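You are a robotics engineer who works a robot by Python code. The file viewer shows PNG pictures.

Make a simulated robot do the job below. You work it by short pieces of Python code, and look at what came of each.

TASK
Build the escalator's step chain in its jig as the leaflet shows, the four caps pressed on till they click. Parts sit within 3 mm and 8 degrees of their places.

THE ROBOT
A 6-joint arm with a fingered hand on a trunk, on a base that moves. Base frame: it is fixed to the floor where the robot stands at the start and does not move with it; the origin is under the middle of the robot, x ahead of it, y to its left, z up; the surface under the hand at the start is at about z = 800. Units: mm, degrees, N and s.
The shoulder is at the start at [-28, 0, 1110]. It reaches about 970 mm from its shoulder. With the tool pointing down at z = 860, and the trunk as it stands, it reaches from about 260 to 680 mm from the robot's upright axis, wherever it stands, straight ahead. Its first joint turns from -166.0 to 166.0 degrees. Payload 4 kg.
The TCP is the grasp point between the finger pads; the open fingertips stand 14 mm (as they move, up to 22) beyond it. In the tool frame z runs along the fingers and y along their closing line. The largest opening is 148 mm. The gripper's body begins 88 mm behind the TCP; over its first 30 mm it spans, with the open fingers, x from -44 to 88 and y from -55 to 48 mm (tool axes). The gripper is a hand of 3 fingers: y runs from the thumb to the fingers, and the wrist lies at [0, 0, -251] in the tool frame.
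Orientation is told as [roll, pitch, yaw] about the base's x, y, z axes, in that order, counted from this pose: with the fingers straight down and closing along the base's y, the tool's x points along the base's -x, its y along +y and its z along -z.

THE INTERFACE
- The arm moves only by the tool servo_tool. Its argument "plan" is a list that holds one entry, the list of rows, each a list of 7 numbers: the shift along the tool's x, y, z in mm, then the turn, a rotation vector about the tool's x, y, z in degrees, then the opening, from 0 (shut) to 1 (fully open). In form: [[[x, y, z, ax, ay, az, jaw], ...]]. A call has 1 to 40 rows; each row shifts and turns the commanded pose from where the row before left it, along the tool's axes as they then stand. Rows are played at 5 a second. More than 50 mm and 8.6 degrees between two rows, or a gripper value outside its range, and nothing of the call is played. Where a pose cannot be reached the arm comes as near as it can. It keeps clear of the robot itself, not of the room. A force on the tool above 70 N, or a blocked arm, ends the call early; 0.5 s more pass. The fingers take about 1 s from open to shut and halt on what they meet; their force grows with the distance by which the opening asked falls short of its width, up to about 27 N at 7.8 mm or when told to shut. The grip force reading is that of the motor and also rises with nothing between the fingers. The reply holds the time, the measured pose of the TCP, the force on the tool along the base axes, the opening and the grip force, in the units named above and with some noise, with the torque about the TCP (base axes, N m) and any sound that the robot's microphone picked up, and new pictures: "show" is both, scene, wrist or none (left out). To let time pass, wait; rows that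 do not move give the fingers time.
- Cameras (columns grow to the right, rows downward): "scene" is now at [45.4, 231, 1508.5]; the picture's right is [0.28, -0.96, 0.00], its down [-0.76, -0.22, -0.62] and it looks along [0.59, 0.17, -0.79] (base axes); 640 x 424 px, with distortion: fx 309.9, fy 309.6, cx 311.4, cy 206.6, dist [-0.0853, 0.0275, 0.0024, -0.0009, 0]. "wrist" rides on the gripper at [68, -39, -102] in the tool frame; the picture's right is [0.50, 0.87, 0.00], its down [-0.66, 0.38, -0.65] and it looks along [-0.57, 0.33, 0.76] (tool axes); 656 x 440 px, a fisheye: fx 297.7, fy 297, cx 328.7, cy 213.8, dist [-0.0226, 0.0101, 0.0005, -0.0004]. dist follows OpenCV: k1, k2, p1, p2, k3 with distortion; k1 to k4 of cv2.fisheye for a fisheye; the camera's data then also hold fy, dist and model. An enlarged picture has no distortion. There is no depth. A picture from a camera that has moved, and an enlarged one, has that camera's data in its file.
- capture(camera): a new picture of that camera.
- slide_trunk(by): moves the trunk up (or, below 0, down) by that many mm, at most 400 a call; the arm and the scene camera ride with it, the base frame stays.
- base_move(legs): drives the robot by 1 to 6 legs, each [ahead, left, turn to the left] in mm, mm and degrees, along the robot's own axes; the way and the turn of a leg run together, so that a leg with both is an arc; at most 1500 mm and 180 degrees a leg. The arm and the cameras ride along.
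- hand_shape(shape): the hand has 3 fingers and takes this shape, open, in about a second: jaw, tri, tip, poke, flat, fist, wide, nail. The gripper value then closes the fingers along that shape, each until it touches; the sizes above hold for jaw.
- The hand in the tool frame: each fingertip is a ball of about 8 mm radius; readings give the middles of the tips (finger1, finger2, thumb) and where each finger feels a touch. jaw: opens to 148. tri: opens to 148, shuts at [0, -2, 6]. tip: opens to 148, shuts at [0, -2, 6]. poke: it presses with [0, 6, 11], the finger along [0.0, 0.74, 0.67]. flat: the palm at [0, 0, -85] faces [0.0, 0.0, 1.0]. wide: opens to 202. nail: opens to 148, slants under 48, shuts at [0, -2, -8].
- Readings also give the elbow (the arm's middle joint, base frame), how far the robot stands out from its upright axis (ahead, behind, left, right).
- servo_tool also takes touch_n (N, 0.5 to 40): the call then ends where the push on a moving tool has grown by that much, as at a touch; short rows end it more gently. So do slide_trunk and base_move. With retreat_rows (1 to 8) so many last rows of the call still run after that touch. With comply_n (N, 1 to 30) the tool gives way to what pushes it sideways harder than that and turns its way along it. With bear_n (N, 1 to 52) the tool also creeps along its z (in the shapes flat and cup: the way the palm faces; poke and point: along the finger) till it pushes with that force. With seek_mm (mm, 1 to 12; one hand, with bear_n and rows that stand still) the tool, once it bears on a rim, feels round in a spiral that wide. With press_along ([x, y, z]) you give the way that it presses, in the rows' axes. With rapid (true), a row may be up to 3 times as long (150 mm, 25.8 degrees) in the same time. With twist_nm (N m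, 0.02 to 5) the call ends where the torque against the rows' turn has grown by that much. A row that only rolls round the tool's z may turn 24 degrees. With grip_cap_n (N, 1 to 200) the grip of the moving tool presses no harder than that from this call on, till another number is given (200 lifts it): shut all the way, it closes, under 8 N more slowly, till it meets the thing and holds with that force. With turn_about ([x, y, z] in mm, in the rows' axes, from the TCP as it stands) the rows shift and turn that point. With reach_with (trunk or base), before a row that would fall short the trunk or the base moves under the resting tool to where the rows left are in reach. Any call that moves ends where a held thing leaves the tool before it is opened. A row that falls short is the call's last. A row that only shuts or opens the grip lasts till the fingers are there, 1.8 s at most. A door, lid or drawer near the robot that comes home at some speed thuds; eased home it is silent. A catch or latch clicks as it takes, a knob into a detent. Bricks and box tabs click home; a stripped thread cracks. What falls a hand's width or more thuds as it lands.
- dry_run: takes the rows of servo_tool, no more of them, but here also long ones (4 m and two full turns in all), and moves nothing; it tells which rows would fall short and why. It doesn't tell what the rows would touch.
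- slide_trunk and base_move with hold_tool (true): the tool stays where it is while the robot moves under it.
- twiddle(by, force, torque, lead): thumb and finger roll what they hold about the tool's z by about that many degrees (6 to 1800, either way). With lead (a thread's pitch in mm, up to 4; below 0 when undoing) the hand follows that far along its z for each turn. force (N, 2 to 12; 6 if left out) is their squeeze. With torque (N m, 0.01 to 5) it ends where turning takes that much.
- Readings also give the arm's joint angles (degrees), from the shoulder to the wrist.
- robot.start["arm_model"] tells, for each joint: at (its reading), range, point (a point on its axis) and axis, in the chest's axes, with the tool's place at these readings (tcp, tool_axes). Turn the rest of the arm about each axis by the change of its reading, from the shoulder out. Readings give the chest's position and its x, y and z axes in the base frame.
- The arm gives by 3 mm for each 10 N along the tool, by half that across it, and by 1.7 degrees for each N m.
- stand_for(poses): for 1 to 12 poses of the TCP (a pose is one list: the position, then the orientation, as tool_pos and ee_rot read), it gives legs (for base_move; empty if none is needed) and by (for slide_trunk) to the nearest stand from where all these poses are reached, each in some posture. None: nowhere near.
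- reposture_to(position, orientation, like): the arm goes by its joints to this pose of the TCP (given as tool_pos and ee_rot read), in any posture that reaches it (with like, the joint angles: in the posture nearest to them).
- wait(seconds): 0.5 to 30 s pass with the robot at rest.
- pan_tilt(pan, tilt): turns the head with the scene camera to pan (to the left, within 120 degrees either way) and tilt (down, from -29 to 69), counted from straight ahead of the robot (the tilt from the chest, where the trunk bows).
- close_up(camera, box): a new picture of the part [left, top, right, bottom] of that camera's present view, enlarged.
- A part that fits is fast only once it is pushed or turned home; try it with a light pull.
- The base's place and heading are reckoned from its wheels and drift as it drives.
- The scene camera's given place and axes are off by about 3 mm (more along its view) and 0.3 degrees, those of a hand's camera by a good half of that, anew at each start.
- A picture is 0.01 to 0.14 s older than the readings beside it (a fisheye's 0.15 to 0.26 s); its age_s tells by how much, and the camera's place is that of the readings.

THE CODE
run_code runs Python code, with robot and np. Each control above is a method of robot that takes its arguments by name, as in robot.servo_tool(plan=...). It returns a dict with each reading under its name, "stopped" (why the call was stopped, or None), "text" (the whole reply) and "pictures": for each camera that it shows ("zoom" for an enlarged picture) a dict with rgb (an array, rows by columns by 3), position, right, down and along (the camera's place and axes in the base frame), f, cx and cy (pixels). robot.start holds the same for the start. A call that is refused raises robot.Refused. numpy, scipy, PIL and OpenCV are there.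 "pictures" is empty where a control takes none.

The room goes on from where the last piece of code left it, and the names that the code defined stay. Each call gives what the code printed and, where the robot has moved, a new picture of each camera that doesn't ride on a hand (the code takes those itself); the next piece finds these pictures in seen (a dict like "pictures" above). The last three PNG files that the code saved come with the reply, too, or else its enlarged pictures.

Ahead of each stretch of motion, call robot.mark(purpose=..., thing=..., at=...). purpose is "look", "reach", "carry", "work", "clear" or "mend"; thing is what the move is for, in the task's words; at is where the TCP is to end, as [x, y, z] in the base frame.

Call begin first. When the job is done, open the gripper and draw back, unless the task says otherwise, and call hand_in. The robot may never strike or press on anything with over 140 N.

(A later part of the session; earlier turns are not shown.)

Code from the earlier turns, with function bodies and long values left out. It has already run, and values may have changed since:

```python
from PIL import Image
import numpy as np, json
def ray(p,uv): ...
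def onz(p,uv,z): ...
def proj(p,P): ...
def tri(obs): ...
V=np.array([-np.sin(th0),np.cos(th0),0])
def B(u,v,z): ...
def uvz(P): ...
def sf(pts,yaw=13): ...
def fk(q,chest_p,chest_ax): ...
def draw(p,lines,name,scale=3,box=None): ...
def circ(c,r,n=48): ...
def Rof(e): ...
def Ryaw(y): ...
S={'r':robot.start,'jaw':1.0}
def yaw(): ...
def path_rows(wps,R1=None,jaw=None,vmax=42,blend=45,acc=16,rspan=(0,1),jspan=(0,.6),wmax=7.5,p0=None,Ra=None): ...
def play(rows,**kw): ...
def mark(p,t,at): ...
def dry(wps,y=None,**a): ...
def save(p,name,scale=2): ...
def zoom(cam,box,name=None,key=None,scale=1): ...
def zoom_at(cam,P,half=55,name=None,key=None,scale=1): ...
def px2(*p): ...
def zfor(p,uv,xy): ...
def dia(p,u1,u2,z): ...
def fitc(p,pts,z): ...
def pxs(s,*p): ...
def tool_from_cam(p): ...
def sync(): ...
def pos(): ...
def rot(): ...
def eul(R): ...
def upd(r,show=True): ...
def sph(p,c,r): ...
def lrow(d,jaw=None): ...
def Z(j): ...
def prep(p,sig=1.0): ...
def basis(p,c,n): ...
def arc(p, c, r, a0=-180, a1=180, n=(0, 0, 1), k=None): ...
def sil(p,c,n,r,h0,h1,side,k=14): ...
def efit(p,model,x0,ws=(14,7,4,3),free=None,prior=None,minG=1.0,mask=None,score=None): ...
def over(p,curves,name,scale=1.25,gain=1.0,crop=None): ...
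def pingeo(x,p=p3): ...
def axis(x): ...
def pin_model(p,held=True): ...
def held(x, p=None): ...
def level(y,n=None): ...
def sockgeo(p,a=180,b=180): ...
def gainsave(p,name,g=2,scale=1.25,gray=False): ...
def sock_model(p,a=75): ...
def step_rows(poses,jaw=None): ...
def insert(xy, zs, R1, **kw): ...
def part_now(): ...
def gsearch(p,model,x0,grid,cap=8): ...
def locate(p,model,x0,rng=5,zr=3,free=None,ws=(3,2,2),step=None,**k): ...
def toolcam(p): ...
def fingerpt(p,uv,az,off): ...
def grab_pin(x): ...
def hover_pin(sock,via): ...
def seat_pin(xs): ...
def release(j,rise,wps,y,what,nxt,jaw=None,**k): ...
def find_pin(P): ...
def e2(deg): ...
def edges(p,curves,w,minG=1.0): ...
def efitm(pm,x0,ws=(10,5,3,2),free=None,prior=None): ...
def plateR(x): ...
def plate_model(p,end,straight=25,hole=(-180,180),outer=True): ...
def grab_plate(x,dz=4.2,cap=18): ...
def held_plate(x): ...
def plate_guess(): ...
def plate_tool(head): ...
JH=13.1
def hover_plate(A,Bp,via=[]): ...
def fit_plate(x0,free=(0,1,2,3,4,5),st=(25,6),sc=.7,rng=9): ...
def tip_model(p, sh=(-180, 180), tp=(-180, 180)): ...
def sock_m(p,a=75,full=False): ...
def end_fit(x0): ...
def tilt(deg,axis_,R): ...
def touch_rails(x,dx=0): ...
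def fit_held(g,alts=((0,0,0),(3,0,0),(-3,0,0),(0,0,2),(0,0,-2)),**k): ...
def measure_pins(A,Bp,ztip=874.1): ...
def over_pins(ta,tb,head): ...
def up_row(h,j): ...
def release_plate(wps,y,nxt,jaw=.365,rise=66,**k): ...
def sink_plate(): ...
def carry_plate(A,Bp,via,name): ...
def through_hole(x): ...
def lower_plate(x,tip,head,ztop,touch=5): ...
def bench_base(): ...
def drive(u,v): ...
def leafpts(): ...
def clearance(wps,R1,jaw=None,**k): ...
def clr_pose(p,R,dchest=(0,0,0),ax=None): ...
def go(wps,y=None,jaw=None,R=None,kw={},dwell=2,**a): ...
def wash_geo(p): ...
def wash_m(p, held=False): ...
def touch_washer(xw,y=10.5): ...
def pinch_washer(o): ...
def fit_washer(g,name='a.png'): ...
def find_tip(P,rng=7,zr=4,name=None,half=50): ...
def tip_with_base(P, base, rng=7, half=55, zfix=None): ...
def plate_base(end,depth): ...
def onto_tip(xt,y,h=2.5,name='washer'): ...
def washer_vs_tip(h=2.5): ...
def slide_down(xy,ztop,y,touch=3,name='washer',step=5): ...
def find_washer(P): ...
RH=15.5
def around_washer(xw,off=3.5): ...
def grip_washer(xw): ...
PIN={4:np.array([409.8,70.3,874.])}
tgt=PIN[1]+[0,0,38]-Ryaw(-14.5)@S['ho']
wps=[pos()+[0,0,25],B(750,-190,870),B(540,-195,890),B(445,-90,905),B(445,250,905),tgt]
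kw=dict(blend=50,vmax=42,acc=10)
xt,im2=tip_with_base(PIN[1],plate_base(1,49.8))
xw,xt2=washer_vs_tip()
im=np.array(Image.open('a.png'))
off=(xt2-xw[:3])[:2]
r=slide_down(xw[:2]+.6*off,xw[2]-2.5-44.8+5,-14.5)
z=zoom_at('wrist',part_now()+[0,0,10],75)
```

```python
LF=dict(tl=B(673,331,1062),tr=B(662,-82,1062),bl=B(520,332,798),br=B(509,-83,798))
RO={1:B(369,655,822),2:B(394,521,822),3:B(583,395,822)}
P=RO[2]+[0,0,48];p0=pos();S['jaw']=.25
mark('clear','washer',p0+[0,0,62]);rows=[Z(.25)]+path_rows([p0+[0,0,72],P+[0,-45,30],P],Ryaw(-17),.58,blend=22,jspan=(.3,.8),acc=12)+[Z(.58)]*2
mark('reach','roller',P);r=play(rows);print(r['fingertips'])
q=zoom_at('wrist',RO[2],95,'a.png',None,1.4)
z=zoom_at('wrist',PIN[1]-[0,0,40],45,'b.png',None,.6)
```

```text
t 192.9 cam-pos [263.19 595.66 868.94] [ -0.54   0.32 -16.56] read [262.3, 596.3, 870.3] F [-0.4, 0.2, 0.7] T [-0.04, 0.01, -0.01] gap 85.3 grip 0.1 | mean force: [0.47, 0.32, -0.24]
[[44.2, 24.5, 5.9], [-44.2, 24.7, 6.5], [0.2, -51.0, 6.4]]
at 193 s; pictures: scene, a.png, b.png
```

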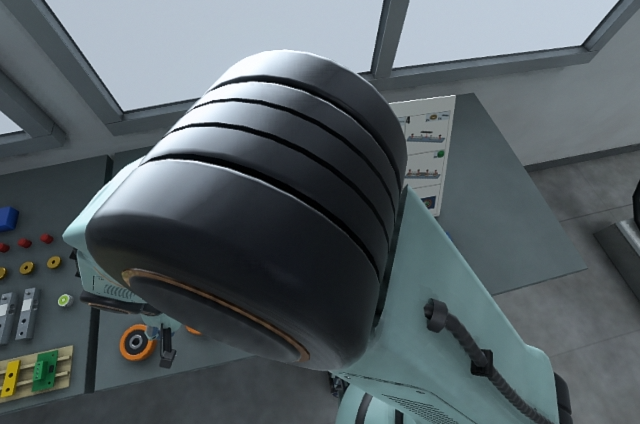

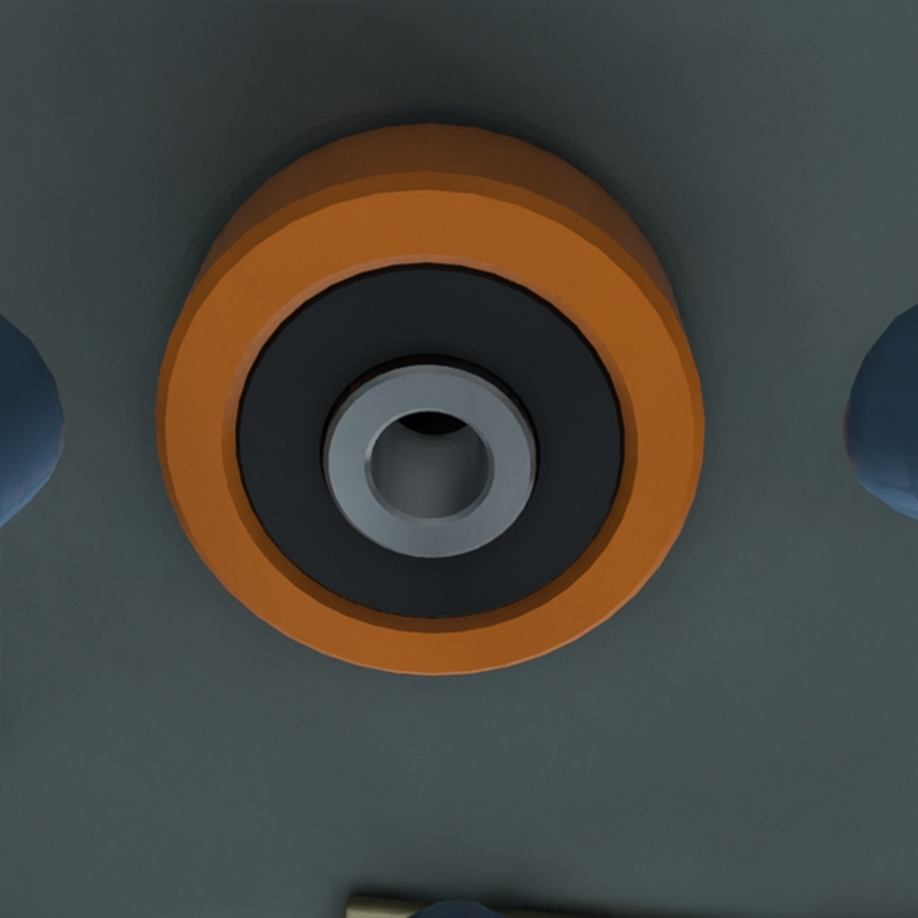

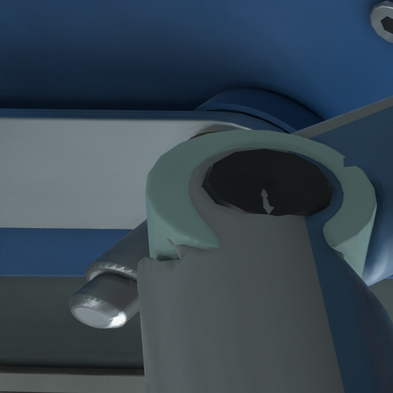

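```python
RC={'bot':[(215,240),(280,172),(350,136),(430,123),(510,138),(590,182),(648,245)],
 'side':[(157,420),(190,290),(280,210),(430,171),(580,213),(675,310),(705,430)],
 'top':[(167,430),(205,305),(300,220),(430,189),(570,225),(660,310),(695,430),(620,595),(435,675),(240,590)],
 'tin':[(222,430),(275,310),(430,253),(590,312),(638,435),(575,578),(432,632),(285,575)],
 'hub':[(327,460),(360,390),(432,363),(505,390),(537,460),(505,530),(432,557),(358,528)],
 'bch':[(364,465),(385,425),(430,408),(475,425),(495,465),(475,508),(430,526),(385,508)]}
for k,pts in RC.items():
    print(k,[ (z,*[np.round(v,2) for v in fitc(q,[pxs(1.4,*u) for u in pts],z)]) for z in {'bot':(801,803),'side':(819,821),'top':(821,823),'tin':(821,823),'hub':(823,825),'bch':(823,825)}[k]])
```

```text
bot [(801, array([263.53, 591.96]), np.float64(69.3), np.float64(0.09)), (803, array([262.62, 591.8 ]), np.float64(68.49), np.float64(0.09))]
side [(819, array([264.16, 592.35]), np.float64(70.52), np.float64(0.17)), (821, array([263.13, 592.17]), np.float64(69.6), np.float64(0.16))]
top [(821, array([263.77, 592.43]), np.float64(66.96), np.float64(0.36)), (823, array([262.74, 592.25]), np.float64(66.08), np.float64(0.35))]
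tin [(821, array([263.6 , 592.28]), np.float64(53.22), np.float64(0.29)), (823, array([262.57, 592.1 ]), np.float64(52.51), np.float64(0.29))]
hub [(823, array([263.23, 592.43]), np.float64(26.81), np.float64(0.12)), (825, array([262.19, 592.25]), np.float64(26.45), np.float64(0.12))]
bch [(823, array([263.79, 592.23]), np.float64(16.46), np.float64(0.1)), (825, array([262.74, 592.05]), np.float64(16.24), np.float64(0.1))]
at 193 s; pictures: none, as the robot has not moved
```

```python
def roll_m(p,held=False):
    def m(x):
        n=axis(x);c=np.array(x[:3]);a=35 if held else 55
        return [arc(p,c,8.22,-180,180,n,48),arc(p,c-n*.8,13.5,60,300,n),arc(p,c-n*2,33.5,100,160,n),arc(p,c-n*2,33.5,200,260,n),arc(p,c-n*2,33.5,-a,a,n),arc(p,c-n*3.3,35.05,-a,a,n),arc(p,c-n*22.6,34.85,-a,a,n),arc(p,c-n*2.4,26.7,110,250,n)]
    return m
def find_roller(P,rng=8,free=[0,1,2],held=False,half=100):
    z=zoom_at('wrist',np.array(P[:3])-[0,0,6],half);m=roll_m(z,held);x,i=locate(z,m,P if len(P)==5 else np.r_[P,0,0],rng,3,free=free,ws=(5,3,2));print('roller',x,i);return x,i,over(z,m(x),None,.75,1.3)
def grab_roller(x,y=-17):
    tgt=np.array(x[:3])-[0,0,5];mark('reach','roller',tgt)
    rows=path_rows([tgt+[0,0,30],tgt],Ryaw(y),.52,jspan=(.5,1),vmax=24,acc=10,blend=15)
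    r=play(rows+[Z(.48),Z(0)],grip_cap_n=18);print(r['fingertips'])
    xh,i,im=find_roller(pos()+[0,0,5],4,[0,1,2],True,125);held(xh);return im
def hover_roller(pin,via,y=-17,**k):
    R1=Ryaw(y);c=pin+39*e2(y+30)+[0,0,37];tgt=c-R1@S['ho'];mark('carry','roller',tgt)
    p=pos();kw=dict(blend=35,vmax=36,acc=9);kw.update(k);wps=[np.array([p[0],p[1],p[2]+50])]+via+[tgt];o=clearance(wps,R1,**kw);assert o[:,:4].min()>5
    r=go(wps,R=R1,**kw);assert r['stopped'] is None;print(r['fingertips'])
    xh,i,im=find_roller(np.r_[part_now(),0,0],4,[0,1,2,3,4],True,125);held(xh);return im
xr,i,im0=find_roller(np.array([263.8,592.3,823]));assert i['inl']>120
im1=grab_roller(xr)
im2=hover_roller(PIN[1],[B(455,470,905)])
z=zoom_at('wrist',PIN[1]-[0,0,22],55)
Image.fromarray(np.hstack([im1,im2,over(z,[],None,.75,1.3)])).save('a.png')
```

```text
roller [263.8  592.17 823.3    0.     0.  ] {'n': 214, 'inl': 176, 'med': 0.39}
t 195.3 cam-pos [266.03 593.51 819.49] [  0.26  -0.09 -17.01] read [263.7, 594.3, 820.4] F [1.6, -0.4, 0.6] T [-0.02, -0.05, 0.01] gap 69.9 grip 18.3 | mean force: [-0.06, 0.0, 0.01] | touch: [[30.9, 17.9, 4.5], [-28.8, 16.4, 4.2], [0.9, -35.3, 5.2]]
[[35.4, 19.9, 4.6], [-32.5, 18.2, 4.3], [0.1, -39.6, 5.6]]
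roller [264.73 593.44 822.72   0.     0.  ] {'n': 190, 'inl': 134, 'med': 0.73}
in hand [ 1.22 -0.43 -3.24] [-0.09  0.26]
rows 10 min forearm, wrist, fingers, camera [194.58 113.22  74.81 220.75] elbow 110.0 124.0
t 197.9 cam-pos [356.68 466.14 908.45] [  0.13   0.04 -17.1 ] read [354.0, 468.4, 908.9] F [0.3, -0.3, -1.4] T [-0.01, -0.03, -0.01] gap 70.5 grip 18.1 | mean force: [0.04, -0.26, -1.32] | touch: [[31.5, 16.9, 4.6], [-25.0, 16.0, 4.3], [1.8, -36.0, 4.9]]
[[36.1, 20.2, 4.7], [-30.5, 19.5, 4.0], [-0.1, -41.4, 5.1]]
roller [358.73 467.25 911.57   1.14   0.65] {'n': 190, 'inl': 47, 'med': 0.58}
in hand [-1.64  1.67 -3.12] [-0.87  1.09]
at 198 s; pictures: scene, a.png
```

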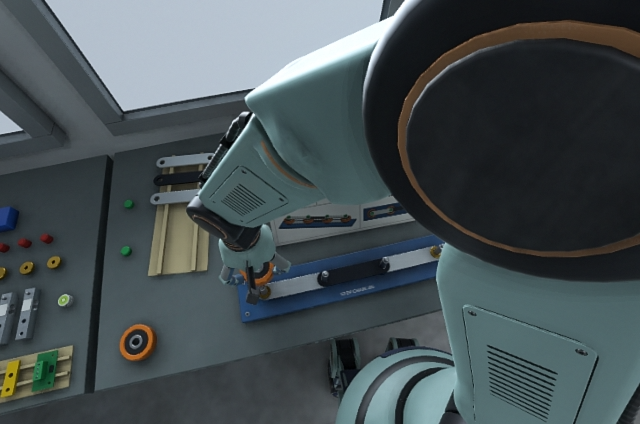

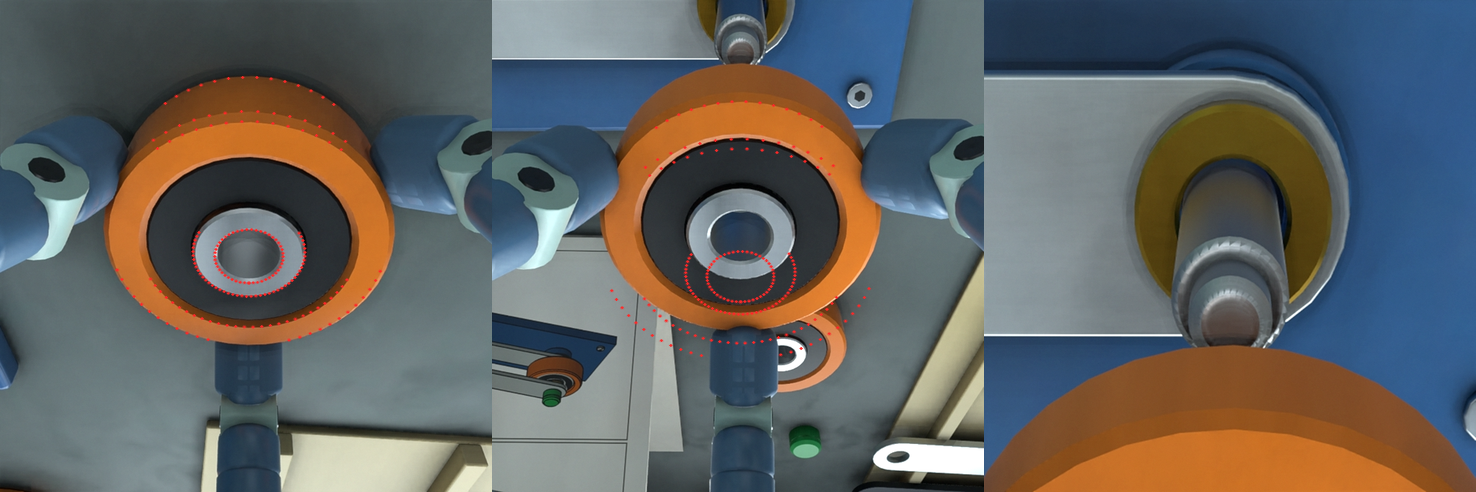

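```python
def held_roller():
    g=np.r_[pos()+rot()@[1.5,-.8,-2.5],0,0];x,i,im=find_roller(g,8,[0,1,2,3,4],True,125)
    if i['inl']<120:
        x2,i2,im2=find_roller(g-[0,0,3,0,0],8,[0,1,2,3,4],True,125)
        if i2['inl']>i['inl']: x,i,im=x2,i2,im2
    held(x);return x,i,im
def washer_base(depth):
    def f(z,c):
        c=c-[0,0,depth];return [arc(z,c-[0,0,.6],13.7,-110,110),arc(z,c,13.1,-110,110),arc(z,c-[0,0,.6],7.55,-80,80),arc(z,c-[0,0,4.5],13.7,-50,50)]
    f.depth=depth;return f
xh,i,im=held_roller()
xt,im2=tip_with_base(PIN[1],washer_base(44.8))
Image.fromarray(np.hstack([im,im2[:492]])).save('a.png')
```

```text
roller [349.19 465.23 907.82  -1.39  -0.07] {'n': 190, 'inl': 110, 'med': 0.4}
roller [352.11 465.79 904.94  -0.81   0.3 ] {'n': 190, 'inl': 160, 'med': 0.43}
in hand [ 4.27 -1.69  3.5 ] [0.9  0.18]
tip [318.62 458.25 873.78] {'n': 206, 'inl': 84, 'med': 0.92} base [317.   458.24 878.65] {'n': 140, 'inl': 128, 'med': 0.44} z by upright 880.2 -> [317.51 458.   877.54]
at 198 s; pictures: a.png
```

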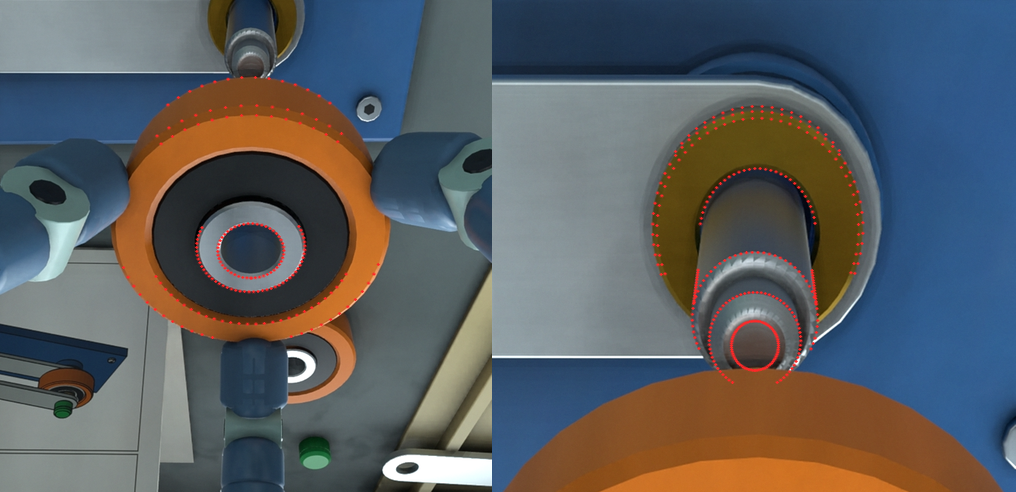

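```python
z=zoom_at('wrist',PIN[1]-[0,0,35],45)
pbase=plate_base(1,0);mp=lambda x:pbase(z,np.array(x[:3]))[:1]+[x[:3]+sd*16.85*e2(JH)-e2(JH+90)*np.linspace(16,30,10)[:,None] for sd in (1,-1)]
xp_,i=locate(z,mp,PIN[1]-[0,0,49.8],3,4);print('plate',xp_,i)
mw=lambda x:washer_base(0)(z,np.array(x[:3]));xw_,i=locate(z,mw,PIN[1]-[0,0,43],3,4);print('washer',xw_,i)
mt=lambda x:[arc(z,x[:3],2.5),arc(z,x[:3]-[0,0,1.5],4.9,-120,120),arc(z,x[:3]-[0,0,8.8],7,-115,115)];xt_,i=locate(z,mt,PIN[1],3,4);print('tip',xt_,i)
over(z,mp(xp_)+mw(xw_),'a.png',1.3,1.6);print(S['r']['text'])
zoom_at('scene',part_now(),54,'b.png',None,1.3);
```

```text
plate [318.31 458.71 823.25] {'n': 45, 'inl': 37, 'med': 0.41}
washer [317.02 458.25 833.92] {'n': 140, 'inl': 126, 'med': 0.53}
tip [318.23 458.09 875.92] {'n': 166, 'inl': 88, 'med': 0.69}
time: 197.9
tool_pos: [354.0, 468.4, 908.9]
ee_rot: [0.2, -0.1, -17.1]
force: [0.3, -0.3, -1.4]
mean force: [0.04, -0.26, -1.32]
wrist_torque: [-0.01, -0.03, -0.01]
finger_gap: 70.5
grasp_force: 18.1
shape: nail
fingertips: [[36.1, 20.2, 4.7], [-30.5, 19.5, 4.0], [-0.1, -41.4, 5.1]]
touch: [[31.5, 16.9, 4.6], [-25.0, 16.0, 4.3], [1.8, -36.0, 4.9]]
joint angles: [-53.4, 19.6, 0.0, 124.0, -12.8, 31.8, -8.4]
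elbow: [253.5, 277.8, 1433.4]
joints allow a turn about the tool's z of: [180.0, -160.0]
trunk travel left (down, up): [-261.0, 56.0]
robot x, y, heading: [138.8, 147.1, 0.5]
stands out: [292.0, 287.0, 382.0, 260.0]
chest position: [80.4, 145.6, 1114.9]
chest axes: [[0.9893, 0.0078, -0.1454], [-0.0079, 1.0, 0.0], [0.1454, 0.0012, 0.9894]]
head pan, tilt: [0.0, 61.9]
at 198 s; pictures: a.png, b.png
```

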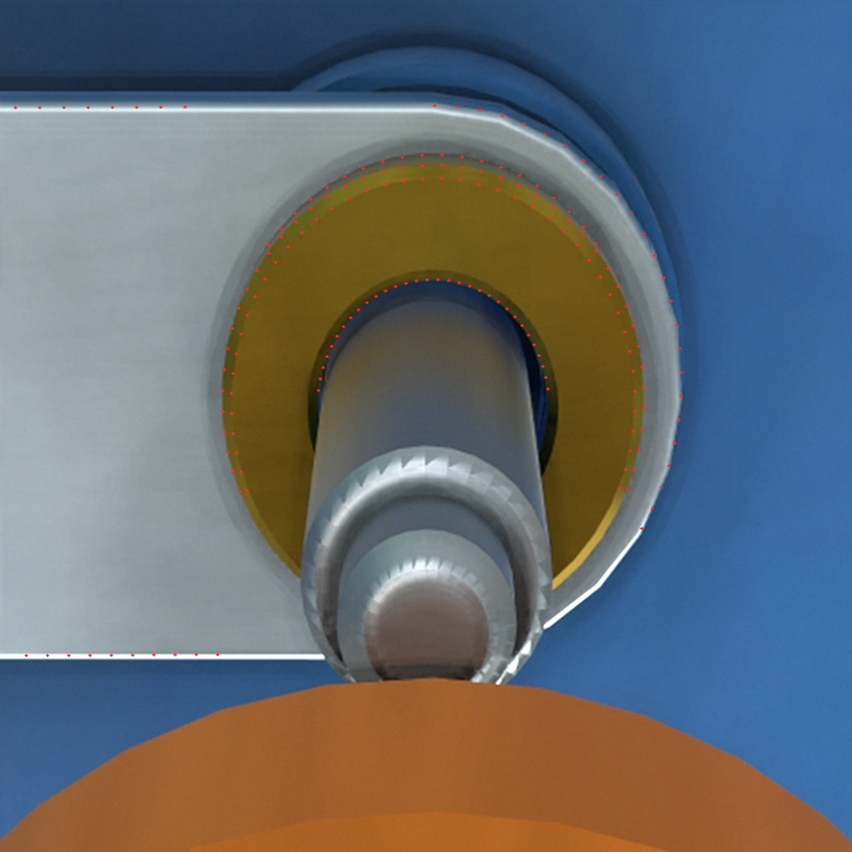

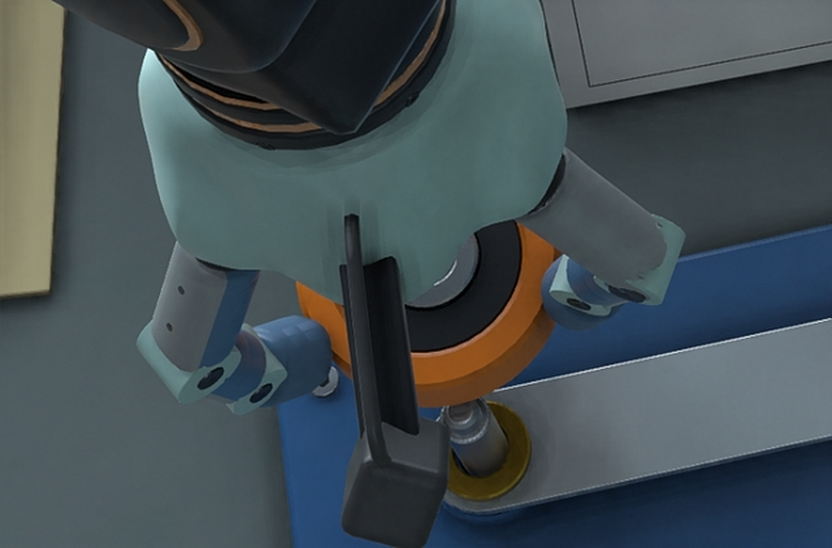

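```python
def over_pin_roller(xt,y=-17):
    R1=Ryaw(y);tgt=np.r_[xt[:2],xt[2]+25+6]-R1@S['ho'];mark('carry','roller',tgt)
    p=pos();hi=max(p[2],tgt[2]+4);r=go([np.r_[(p[:2]+tgt[:2]*3)/4,hi],tgt],R=R1,vmax=14,acc=6,blend=8,dwell=1);print(r['fingertips'])
    o0=S['ho'].copy();xh,i,im=held_roller();Image.fromarray(im).save('a.png');return rot()@(S['ho']-o0)
xt=np.array([318.3,458.2,875.]);d=over_pin_roller(xt);print('shift in hand',d)
z=zoom_at('wrist',xt-[0,0,40],45,'b.png',None,.7)
```

```text
t 199.2 cam-pos [324.22 458.65 908.41] [  0.21  -0.14 -17.13] read [319.9, 459.3, 909.6] F [0.4, 0.0, -1.0] T [-0.02, -0.02, 0.04] gap 70.5 grip 17.9 | touch: [[32.3, 16.3, 5.3], [-25.8, 14.4, 3.9], [0.9, -36.6, 5.2]]
[[36.1, 20.2, 4.7], [-30.2, 17.8, 4.1], [-0.1, -41.4, 5.1]]
roller [316.65 457.46 908.06  -1.25  -0.23] {'n': 190, 'inl': 111, 'med': 0.46}
roller [319.73 458.21 904.83  -1.07   0.1 ] {'n': 190, 'inl': 162, 'med': 0.44}
in hand [ 4.18 -1.75  3.56] [ 0.91 -0.01]
shift in hand [ 0.07 -0.09 -0.06]
at 199 s; pictures: scene, a.png, b.png
```

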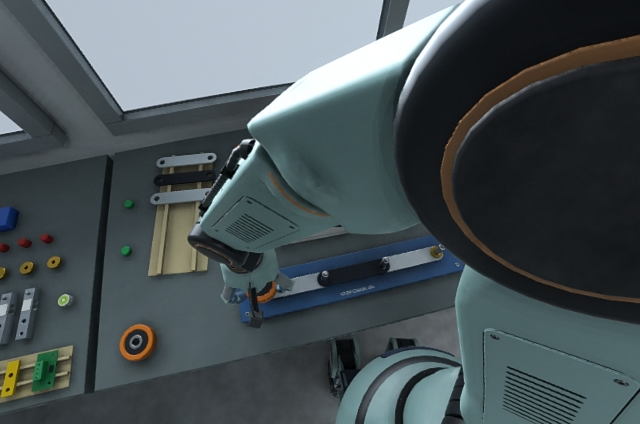

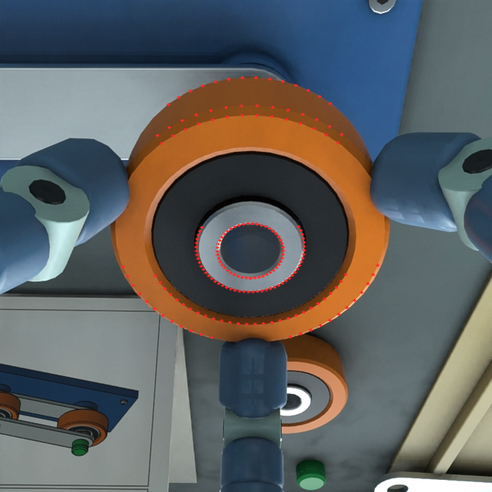

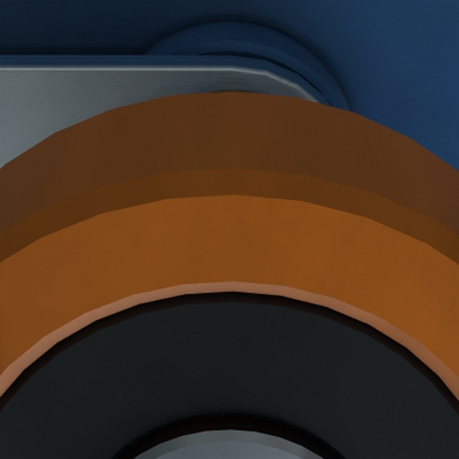

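```python
def plate_edge_fix(P,end,zp,side=True):
    z=zoom_at('wrist',np.r_[P[:2]-12*e2(JH)[:2],zp],45)
    def m(x):
        c=np.array(x[:3]);L=[c-16.85*e2(JH)-end*e2(JH+90)*np.linspace(0,26,14)[:,None]]
        t=np.radians(np.linspace(135,180,12))[:,None];L.append(c+16.85*(e2(JH)*np.cos(t)+end*e2(JH+90)*np.sin(t)))
        return L+[arc(z,np.r_[c[:2],zp-14],18,-45,45)]
    x,i=locate(z,m,np.r_[P[:2],zp],3,0);print('plate',x,i);return x,over(z,m(x),'b.png',.7,1.5)
xp2,_=plate_edge_fix(xt,1,823.8)
print(part_now())
```

```text
plate [317.64 457.66 823.8 ] {'n': 44, 'inl': 34, 'med': 0.32}
[319.73 458.21 904.83]
at 199 s; pictures: b.png
```

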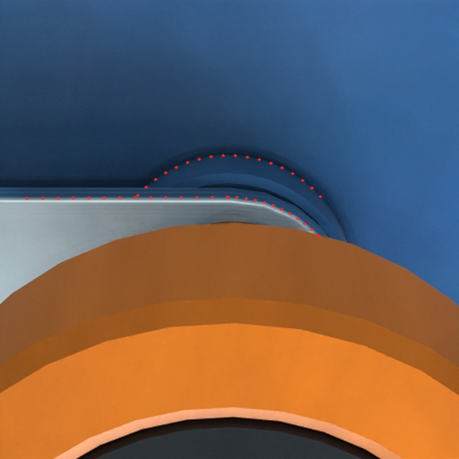

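```python
def lower_roller(xy,y=-17,ztop=854.3):
    r=slide_down(xy,ztop,y,touch=7,name='roller')
    xh,i,im=held_roller()
    z=zoom_at('wrist',xh[:3]+[0,0,10],55)
    def m(x):
        c=np.array(x[:3]);return [arc(z,c,2.5),arc(z,c-[0,0,1.5],4.9,-150,150),arc(z,c-[0,0,8.8],7,-115,115)]
    best=max((locate(z,m,xh[:3]+[0,0,h],1.2,0) for h in (14,16,18,20,22)),key=lambda t:t[1]['inl'])
    d=best[0]-z['position'];t=(xh[:2]-z['position'][:2])@d[:2]/(d[:2]@d[:2]);print('tip above hub',z['position'][2]+t*d[2]-xh[2],best[1])
    Image.fromarray(np.hstack([im,over(z,m(best[0]),None,.75,1.4)])).save('a.png')
lower_roller(np.array([317.9,457.7]))
```

```text
t 201.0 cam-pos [321.53 457.21 893.65] [ -0.1    0.98 -17.05] read [318.5, 458.9, 896.3] F [-0.2, -0.2, 0.1] T [-0.02, -0.03, 0.01] gap 70.1 grip 17.2 | touch: [[32.2, 15.5, 4.9], [-26.5, 13.7, 4.0], [1.4, -37.0, 5.1]] | stopped in row 7: the force on the tool changed by as much as was asked; the commanded pose now lies on the row's line, as far along as the tool got
rows 14 part [316.96 456.78 890.16] expected top 854.3
roller [316.73 455.46 890.9   -1.1   -0.72] {'n': 190, 'inl': 159, 'med': 0.43}
in hand [ 4.02 -3.08  2.83] [ 1.82 -1.11]
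tip above hub 23.120099536602424 {'n': 178, 'inl': 29, 'med': 0.53}
at 201 s; pictures: scene, a.png
```

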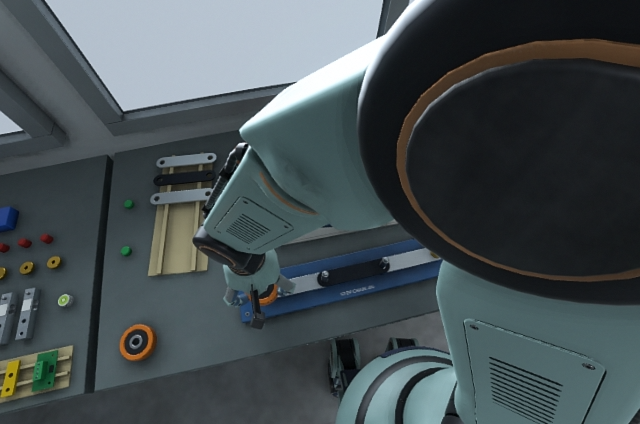

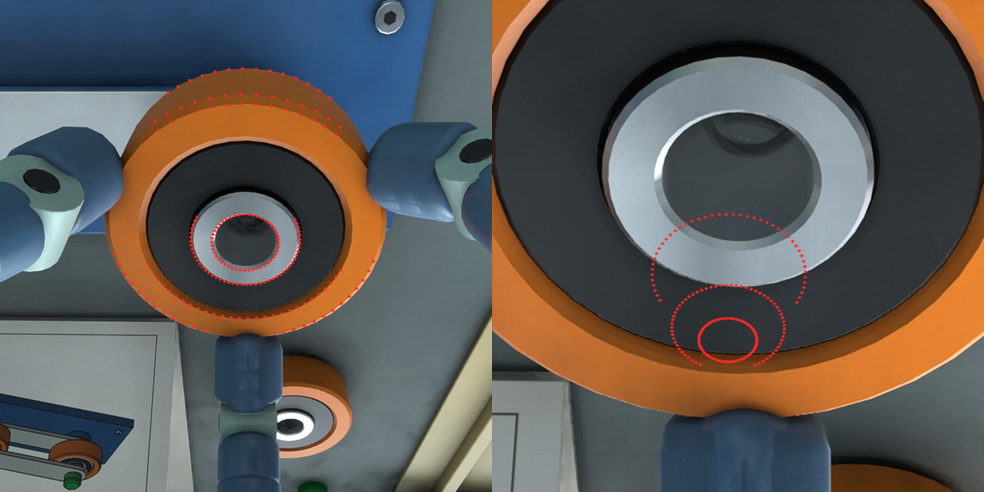

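```python
xh=np.r_[part_now(),np.degrees(rot()@S['hn'])[:2]];z=zoom_at('wrist',xh[:3],45)
m=lambda x:[arc(z,x[:3],2.5,60,300),arc(z,x[:3]-[0,0,1.5],4.9,105,255)]
xt,i=locate(z,m,xh[:3]-[0,0,17],3,0,minG=.4);print(xt,i,'bore bottom',xh[:3]-25*axis(xh))
im=z['rgb'].astype(float);z2=dict(z);z2['rgb']=np.clip(im*3,0,255).astype(np.uint8);over(z2,m(xt),'a.png',1.1)
print(S['r']['force'],S['r']['wrist_torque'])
```

```text
[319.7  458.52 873.9 ] {'n': 78, 'inl': 38, 'med': 0.52} bore bottom [317.22 455.77 865.9 ]
[-0.2, -0.2, 0.1] [-0.02, -0.03, 0.01]
at 201 s; pictures: a.png
```

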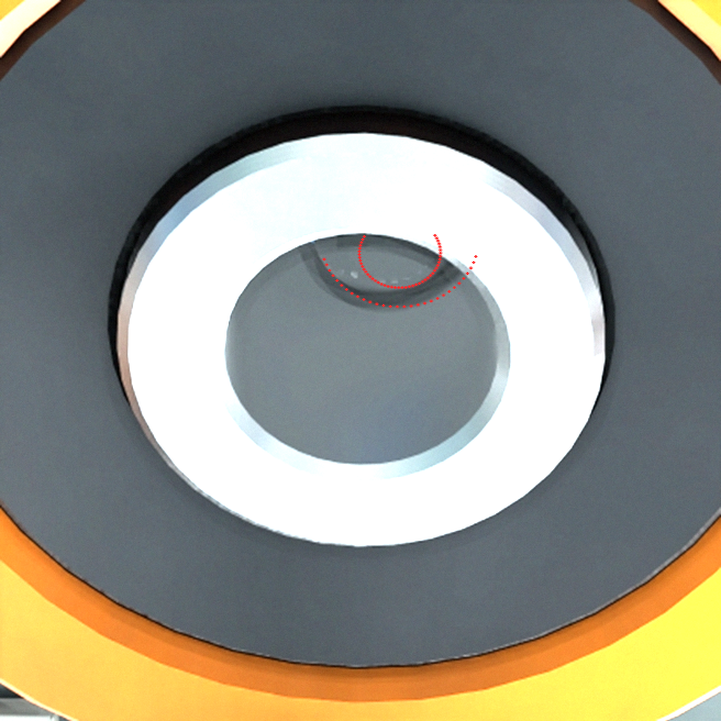

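```python
S['hn']=(S['hn']+rot().T@np.array([0,0,1.]))/2;S['hn']/=np.linalg.norm(S['hn'])
R1=level(-17);xy=np.array([318.3,457.1]);z0=part_now()[2];zs=[z0+.5,z0-2,z0-5]+list(np.arange(z0-10,855.5,-5))+[854.3,852,850]
mark('carry','roller',np.r_[xy,854.3]-R1@S['ho']);r=insert(xy,zs,R1,touch_n=7);print(len(zs),part_now())
def check_roller():
    xh,i,im=held_roller();z=zoom_at('wrist',xh[:3]+[0,0,10],55);Image.fromarray(np.hstack([im,over(z,[],None,.75,1.4)])).save('a.png');return xh,z
xh,z=check_roller()
```

```text
t 203.9 cam-pos [323.43 458.64 858.85] [ -0.72   1.31 -17.05] read [320.8, 459.5, 860.2] F [0.5, -0.2, 0.2] T [-0.01, 0.02, -0.02] gap 70.0 grip 17.5 | touch: [[32.2, 15.9, 4.0], [-25.7, 14.0, 3.8], [1.5, -38.0, 5.1]] | stopped in row 12: the force on the tool changed by as much as was asked; the commanded pose now lies on the row's line, as far along as the tool got
12 [318.61 456.86 856.15]
roller [318.62 456.4  855.85  -0.86  -0.02] {'n': 190, 'inl': 122, 'med': 0.25}
in hand [ 3.87 -3.51  3.13] [ 2.13 -0.99]
at 204 s; pictures: scene, a.png
```

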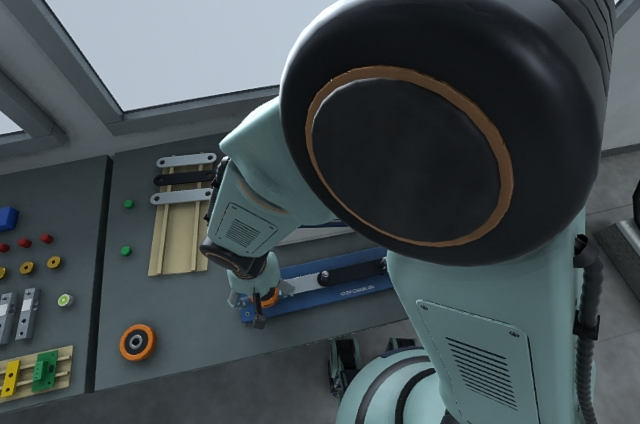

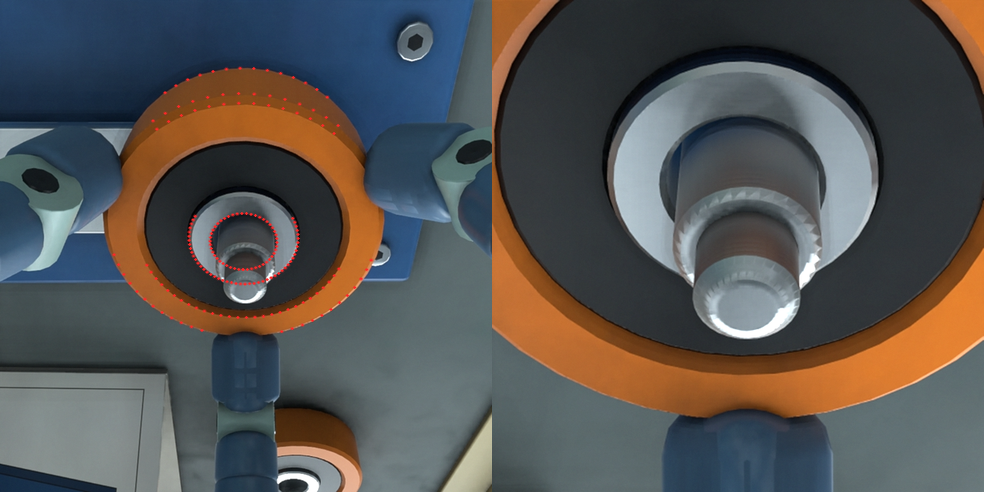

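```python
def tip_above(xh,z):
    def m(x):
        c=np.array(x[:3]);return [arc(z,c,2.5),arc(z,c-[0,0,1.5],4.9,-150,150),arc(z,c-[0,0,8.8],7,-115,115)]
    x=gsearch(z,m,xh[:3]+[0,0,19],[([0,0,1],6,.15),(list(V),1.5,.15)]);return x[2]-xh[2]
print('tip above hub',tip_above(xh,z))
def grab_roller(x,y=-17):
    tgt=np.array(x[:3])-[0,0,7.5];mark('reach','roller',tgt)
    rows=path_rows([tgt+[0,0,30],tgt],Ryaw(y),.52,jspan=(.5,1),vmax=24,acc=10,blend=15)
    r=play(rows+[Z(.48),Z(0)],grip_cap_n=200);print(r['fingertips'])
    xh,i,im=find_roller(pos()+[0,0,6],5,[0,1,2],True,125);held(xh);return im
def release_roller(wps,y,nxt,jaw=.58,rise=42,**k):
    p0=pos();S['jaw']=.56;mark('clear','roller',p0+[0,0,rise]);kw=dict(blend=25,acc=12);kw.update(k)
    o=clearance([p0+[0,0,rise]]+wps,Ryaw(y),jaw,**kw);assert o[:,:4].min()>3
    rows=[Z(.56)]+path_rows([p0+[0,0,rise]]+wps,Ryaw(y),jaw,**kw)+[Z(jaw)]*2;mark('reach',nxt,wps[-1]);return play(rows)
RO[1]=B(369,654,823);P=RO[1]+[0,0,46]
release_roller([P+[10,-60,28],P],-17,'roller')
xr,i,im0=find_roller(RO[1],10);assert i['inl']>120
im1=grab_roller(xr)
PIN[1]=np.array([318.3,458,874.5]);PIN[2]=PIN[1]-133.33*e2(90+JH);PIN[3]=PIN[2]-133.33*e2(90+JH)
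def hover_roller(pin,via,y=-17,**k):
    R1=Ryaw(y);c=pin+42*e2(y+30)+[0,0,42];tgt=c-R1@S['ho'];mark('carry','roller',tgt)
    p=pos();kw=dict(blend=35,vmax=34,acc=8);kw.update(k);wps=[np.array([p[0],p[1],p[2]+50])]+via+[tgt];o=clearance(wps,R1,**kw);assert o[:,:4].min()>3
    r=go(wps,R=R1,**kw);assert r['stopped'] is None;print(r['fingertips'])
    xh,i,im=find_roller(np.r_[part_now(),0,0],7,[0,1,2,3,4],True,125)
    if i['inl']<140: xh,i,im=held_roller()
    held(xh);return im
im2=hover_roller(PIN[2],[B(458,480,908)])
z=zoom_at('wrist',PIN[2]-[0,0,22],55)
Image.fromarray(np.hstack([im1,im2,over(z,[],None,.75,1.3)])).save('a.png')
```

```text
tip above hub 19.0
rows 11 min forearm, wrist, fingers, camera [199.41 121.25  77.38 229.67] elbow 85.0 128.0
t 207.7 cam-pos [213.19 722.53 866.9 ] [  0.08  -0.04 -17.15] read [209.6, 722.5, 867.4] F [0.0, -0.1, 0.4] T [-0.02, 0.0, 0.03] gap 84.7 grip 0.0 | mean force: [0.1, 0.32, 0.25]
roller [211.54 719.73 822.14   0.     0.  ] {'n': 214, 'inl': 175, 'med': 0.37}
t 210.5 cam-pos [210.7  719.33 817.54] [  0.04  -0.01 -17.05] read [208.7, 719.9, 818.4] F [-0.3, -0.2, 0.7] T [-0.01, -0.01, 0.02] gap 67.8 grip 26.9 | mean force: [-0.11, -0.15, 0.05] | touch: [[29.0, 16.5, 2.0], [-31.1, 17.5, 5.1], [0.4, -33.5, 3.1]]
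[[33.6, 18.1, 1.8], [-35.1, 20.7, 4.4], [-0.1, -39.0, 2.8]]
roller [212.43 719.32 823.78   0.     0.  ] {'n': 190, 'inl': 141, 'med': 0.52}
in hand [-1.66  0.5  -6.24] [-0.01  0.04]
rows 18 min forearm, wrist, fingers, camera [189.85 106.81  62.96 216.1 ] elbow 85.0 136.0
t 214.8 cam-pos [388.   336.73 908.15] [ -0.07   0.   -16.62] read [385.3, 339.4, 910.5] F [0.5, 0.4, -1.4] T [-0.02, 0.06, 0.0] gap 67.8 grip 27.2 | mean force: [-0.32, 0.05, -1.32] | touch: [[29.1, 18.1, 1.8], [-30.5, 18.7, 4.7], [0.4, -33.1, 3.0]]
[[32.8, 19.4, 1.6], [-35.8, 21.5, 4.1], [0.1, -38.1, 3.8]]
roller [389.71 337.8  914.88   0.65   0.63] {'n': 190, 'inl': 160, 'med': 0.65}
in hand [-1.33  1.51 -6.73] [-0.45  0.73]
at 215 s; pictures: scene, a.png
```

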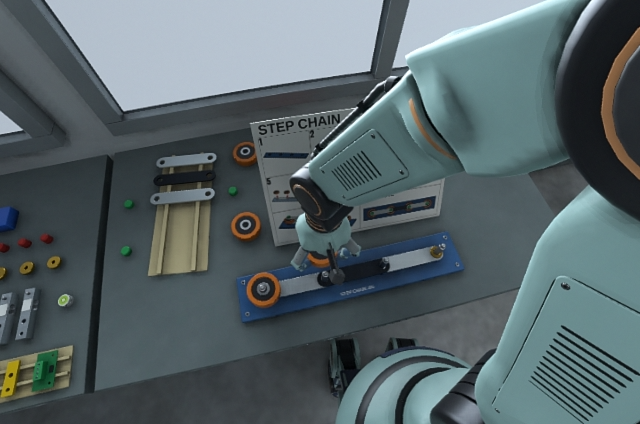

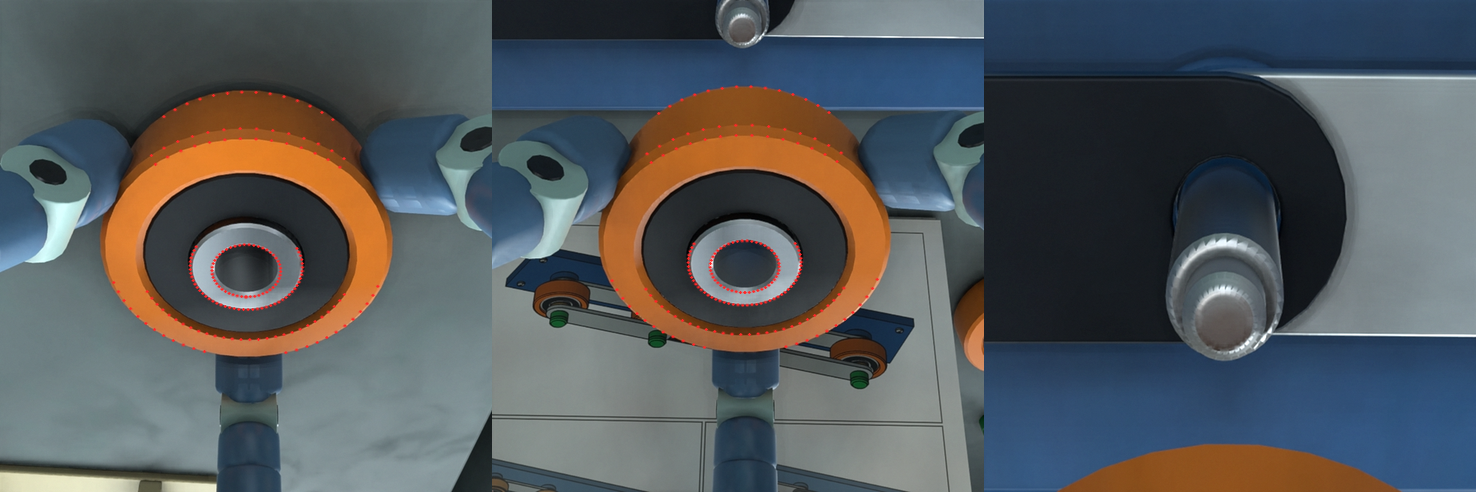

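```python
def ref_fix(P,ends,dz=0,name=None):
    # near edges of the lowest plate and the socket's foot: stay in view in front of a roller
    z=zoom_at('wrist',np.r_[P[:2]-14*e2(JH)[:2],820],48)
    def m(x):
        c=np.array(x[:3]);L=[c-16.85*e2(JH)-ends*e2(JH+90)*np.linspace(8,28,14)[:,None]]
        return L+[arc(z,c-[0,0,14],18,-50,50)]
    x,i=locate(z,m,np.r_[P[:2],P[2]-49.8+dz],3,0);print('ref',x,i);return x,over(z,m(x),name,.6,1.6)
def roller_on(pin,base,ends,y=-17):
    xt,im=tip_with_base(pin,base);ra,ia=ref_fix(xt,ends);cam0=S['w']['position'].copy()
    R1=level(y);tgt=np.r_[xt[:2],xt[2]+25+4]-R1@S['ho'];mark('carry','roller',tgt);p=pos()
    go([np.r_[(p[:2]+tgt[:2]*4)/5,tgt[2]+5],tgt],R=R1,vmax=14,acc=6,blend=8,dwell=1)
    rb,ib=ref_fix(xt,ends);xh,i,_=find_roller(np.r_[part_now(),0,0],2,[0,1,2,3,4],True,125)
    print('roller at',xh,'pin',xt,'ref moved',rb-ra);held(xh)
    Image.fromarray(np.hstack([im[65:458],ia,ib])).save('b.png');return xt,rb-ra
xt,d=roller_on(PIN[2],plate_base(1,44.8),-1)
```

```text
tip [349.2  327.47 874.5 ] {'n': 206, 'inl': 141, 'med': 0.67} base [348.85 327.45 873.88] {'n': 61, 'inl': 49, 'med': 0.36} z by upright 880.9 -> [348.64 327.36 876.43]
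ref [349.66 324.64 826.63] {'n': 34, 'inl': 23, 'med': 0.25}
t 216.4 cam-pos [346.33 327.43 900.17] [  0.47  -0.36 -17.08] read [345.5, 328.7, 901.9] F [-0.3, -0.9, -1.4] T [-0.01, 0.02, -0.02] gap 67.8 grip 27.6 | touch: [[29.0, 17.8, 3.2], [-31.5, 20.1, 6.0], [0.2, -33.4, 2.9]]
ref [347.45 328.44 826.63] {'n': 34, 'inl': 24, 'med': 0.27}
roller [348.   328.45 906.9    0.29   0.18] {'n': 190, 'inl': 168, 'med': 0.58}
roller at [348.   328.45 906.9    0.29   0.18] pin [348.64 327.36 876.43] ref moved [-2.2  3.8  0. ]
in hand [-1.33  1.52 -6.7 ] [-0.59  0.73]
at 216 s; pictures: scene, b.png
```

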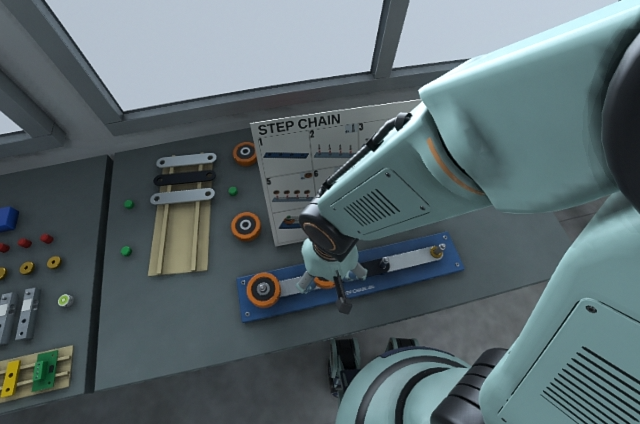

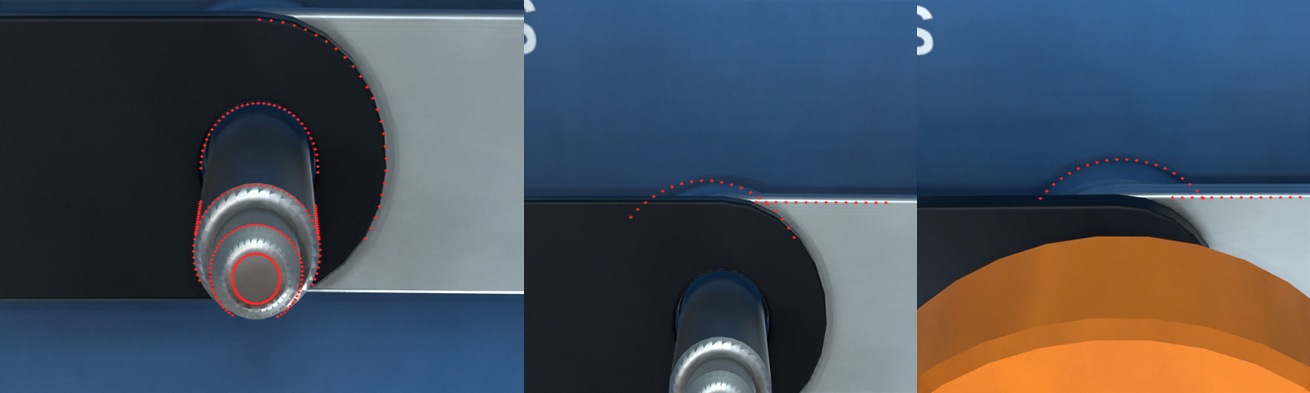

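```python
def lower_roller(xy,y=-17,ztop=854.5):
    r=slide_down(xy,ztop,y,touch=7,name='roller')
    xh,i,im=find_roller(np.r_[part_now(),0,0],3,[0,1,2,3,4],True,125);held(xh);z=zoom_at('wrist',xh[:3]+[0,0,10],55)
    Image.fromarray(np.hstack([im,over(z,[],None,.75,1.4)])).save('a.png')
    if xh[2]<ztop+5: print('tip above hub',tip_above(xh,z))
    return xh
xh=lower_roller(np.array([348.5,328.3]))
```

```text
t 219.6 cam-pos [346.02 326.72 847.99] [  1.13  -0.57 -17.1 ] read [344.1, 328.3, 849.5] F [0.6, -0.4, -0.3] T [-0.02, -0.03, 0.04] gap 67.9 grip 27.0 | touch: [[29.1, 17.8, 1.9], [-31.5, 20.6, 5.3], [0.4, -32.4, 2.8]] | stopped in row 14: the force on the tool changed by as much as was asked; the commanded pose now lies on the row's line, as far along as the tool got
rows 14 part [347.64 327.67 854.74] expected top 854.5
roller [347.67 328.33 855.37   0.12   0.02] {'n': 190, 'inl': 134, 'med': 0.45}
in hand [-1.17  2.17 -7.33] [-0.68  1.19]
tip above hub 18.850000000000023
at 220 s; pictures: scene, a.png
```

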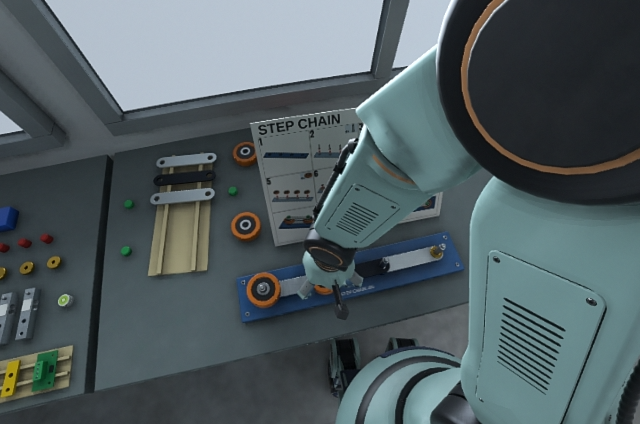

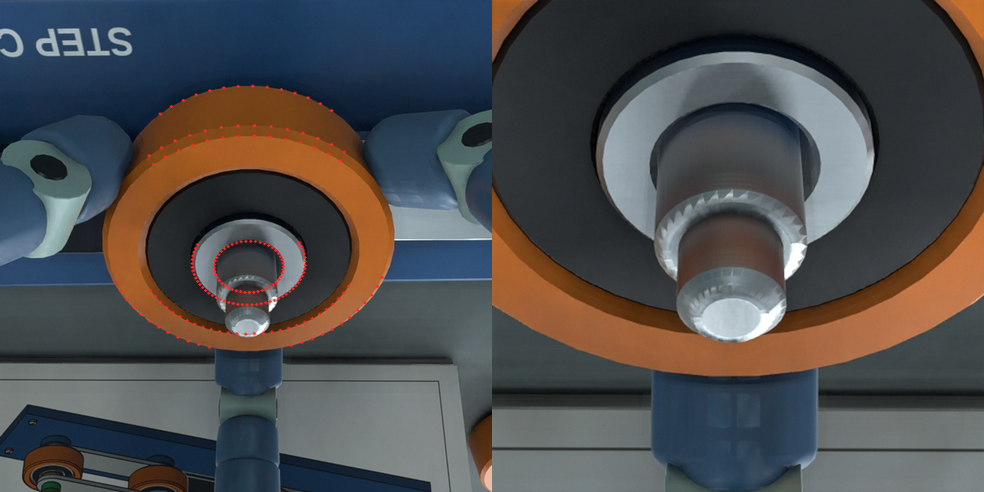

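```python
sc=robot.capture(camera='scene')['pictures']['scene']
a_=uvz(onz(sc,[(246,225),(263,288),(245,152)],823)[[0,2]]);b_=uvz(onz(sc,(263,288),855));print(a_,b_,uvz(PIN[1]),uvz(onz(sc,(275,246),800)),uvz(onz(sc,(250,122),1062)))
bias=uvz(PIN[1])-b_;print(bias)
for y in (-17,-27,-37,-47):
    print(y);clearance([pos()+[0,0,50],B(500,415,895),B(583,395,869),B(583,395,815)],Ryaw(y),.56,blend=25,rspan=(.1,.6))
```

```text
[[586.1  392.55 823.  ]
 [806.01 369.09 823.  ]] [419.55 371.99 855.  ] [413.82 373.94 874.5 ] [527.39 334.33 800.  ] [ 677.91  329.88 1062.  ]
[-5.72  1.95 19.5 ]
-17
rows 11 min forearm, wrist, fingers, camera [55.15 11.49 -4.48 80.22] elbow 99.0 145.0
-27
rows 11 min forearm, wrist, fingers, camera [55.15 11.49  4.02 88.98] elbow 99.0 145.0
-37
rows 11 min forearm, wrist, fingers, camera [55.15 11.49 13.84 97.14] elbow 99.0 145.0
-47
rows 11 min forearm, wrist, fingers, camera [ 55.15  11.49  23.23 104.48] elbow 99.0 145.0
at 220 s; pictures: none, as the robot has not moved
```

```python
RO[3]=B(581,395,823);P=RO[3]+[0,0,46]
release_roller([B(500,412,897),P],-47,'roller',jaw=.56,rise=50,rspan=(.15,.65))
xr,i,im0=find_roller(RO[3],10);print(uvz(xr[:3]));w=S['w']
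Image.fromarray(np.hstack([im0,np.array(Image.fromarray(w['rgb']).resize((733,492)))])).save('a.png')
```

```text
rows 12 min forearm, wrist, fingers, camera [ 79.04  18.49  26.88 122.99] elbow 100.0 145.0
t 223.6 cam-pos [476.95 516.42 868.96] [ -0.11  -0.19 -47.01] read [475.3, 518.0, 869.3] F [-0.5, 0.2, 0.4] T [0.01, -0.01, 0.0] gap 82.1 grip 0.1 | mean force: [0.16, -0.3, 0.23]
roller [479.25 515.56 823.5    0.     0.  ] {'n': 214, 'inl': 167, 'med': 0.44}
[583.63 393.52 823.5 ]
at 224 s; pictures: scene, a.png
```

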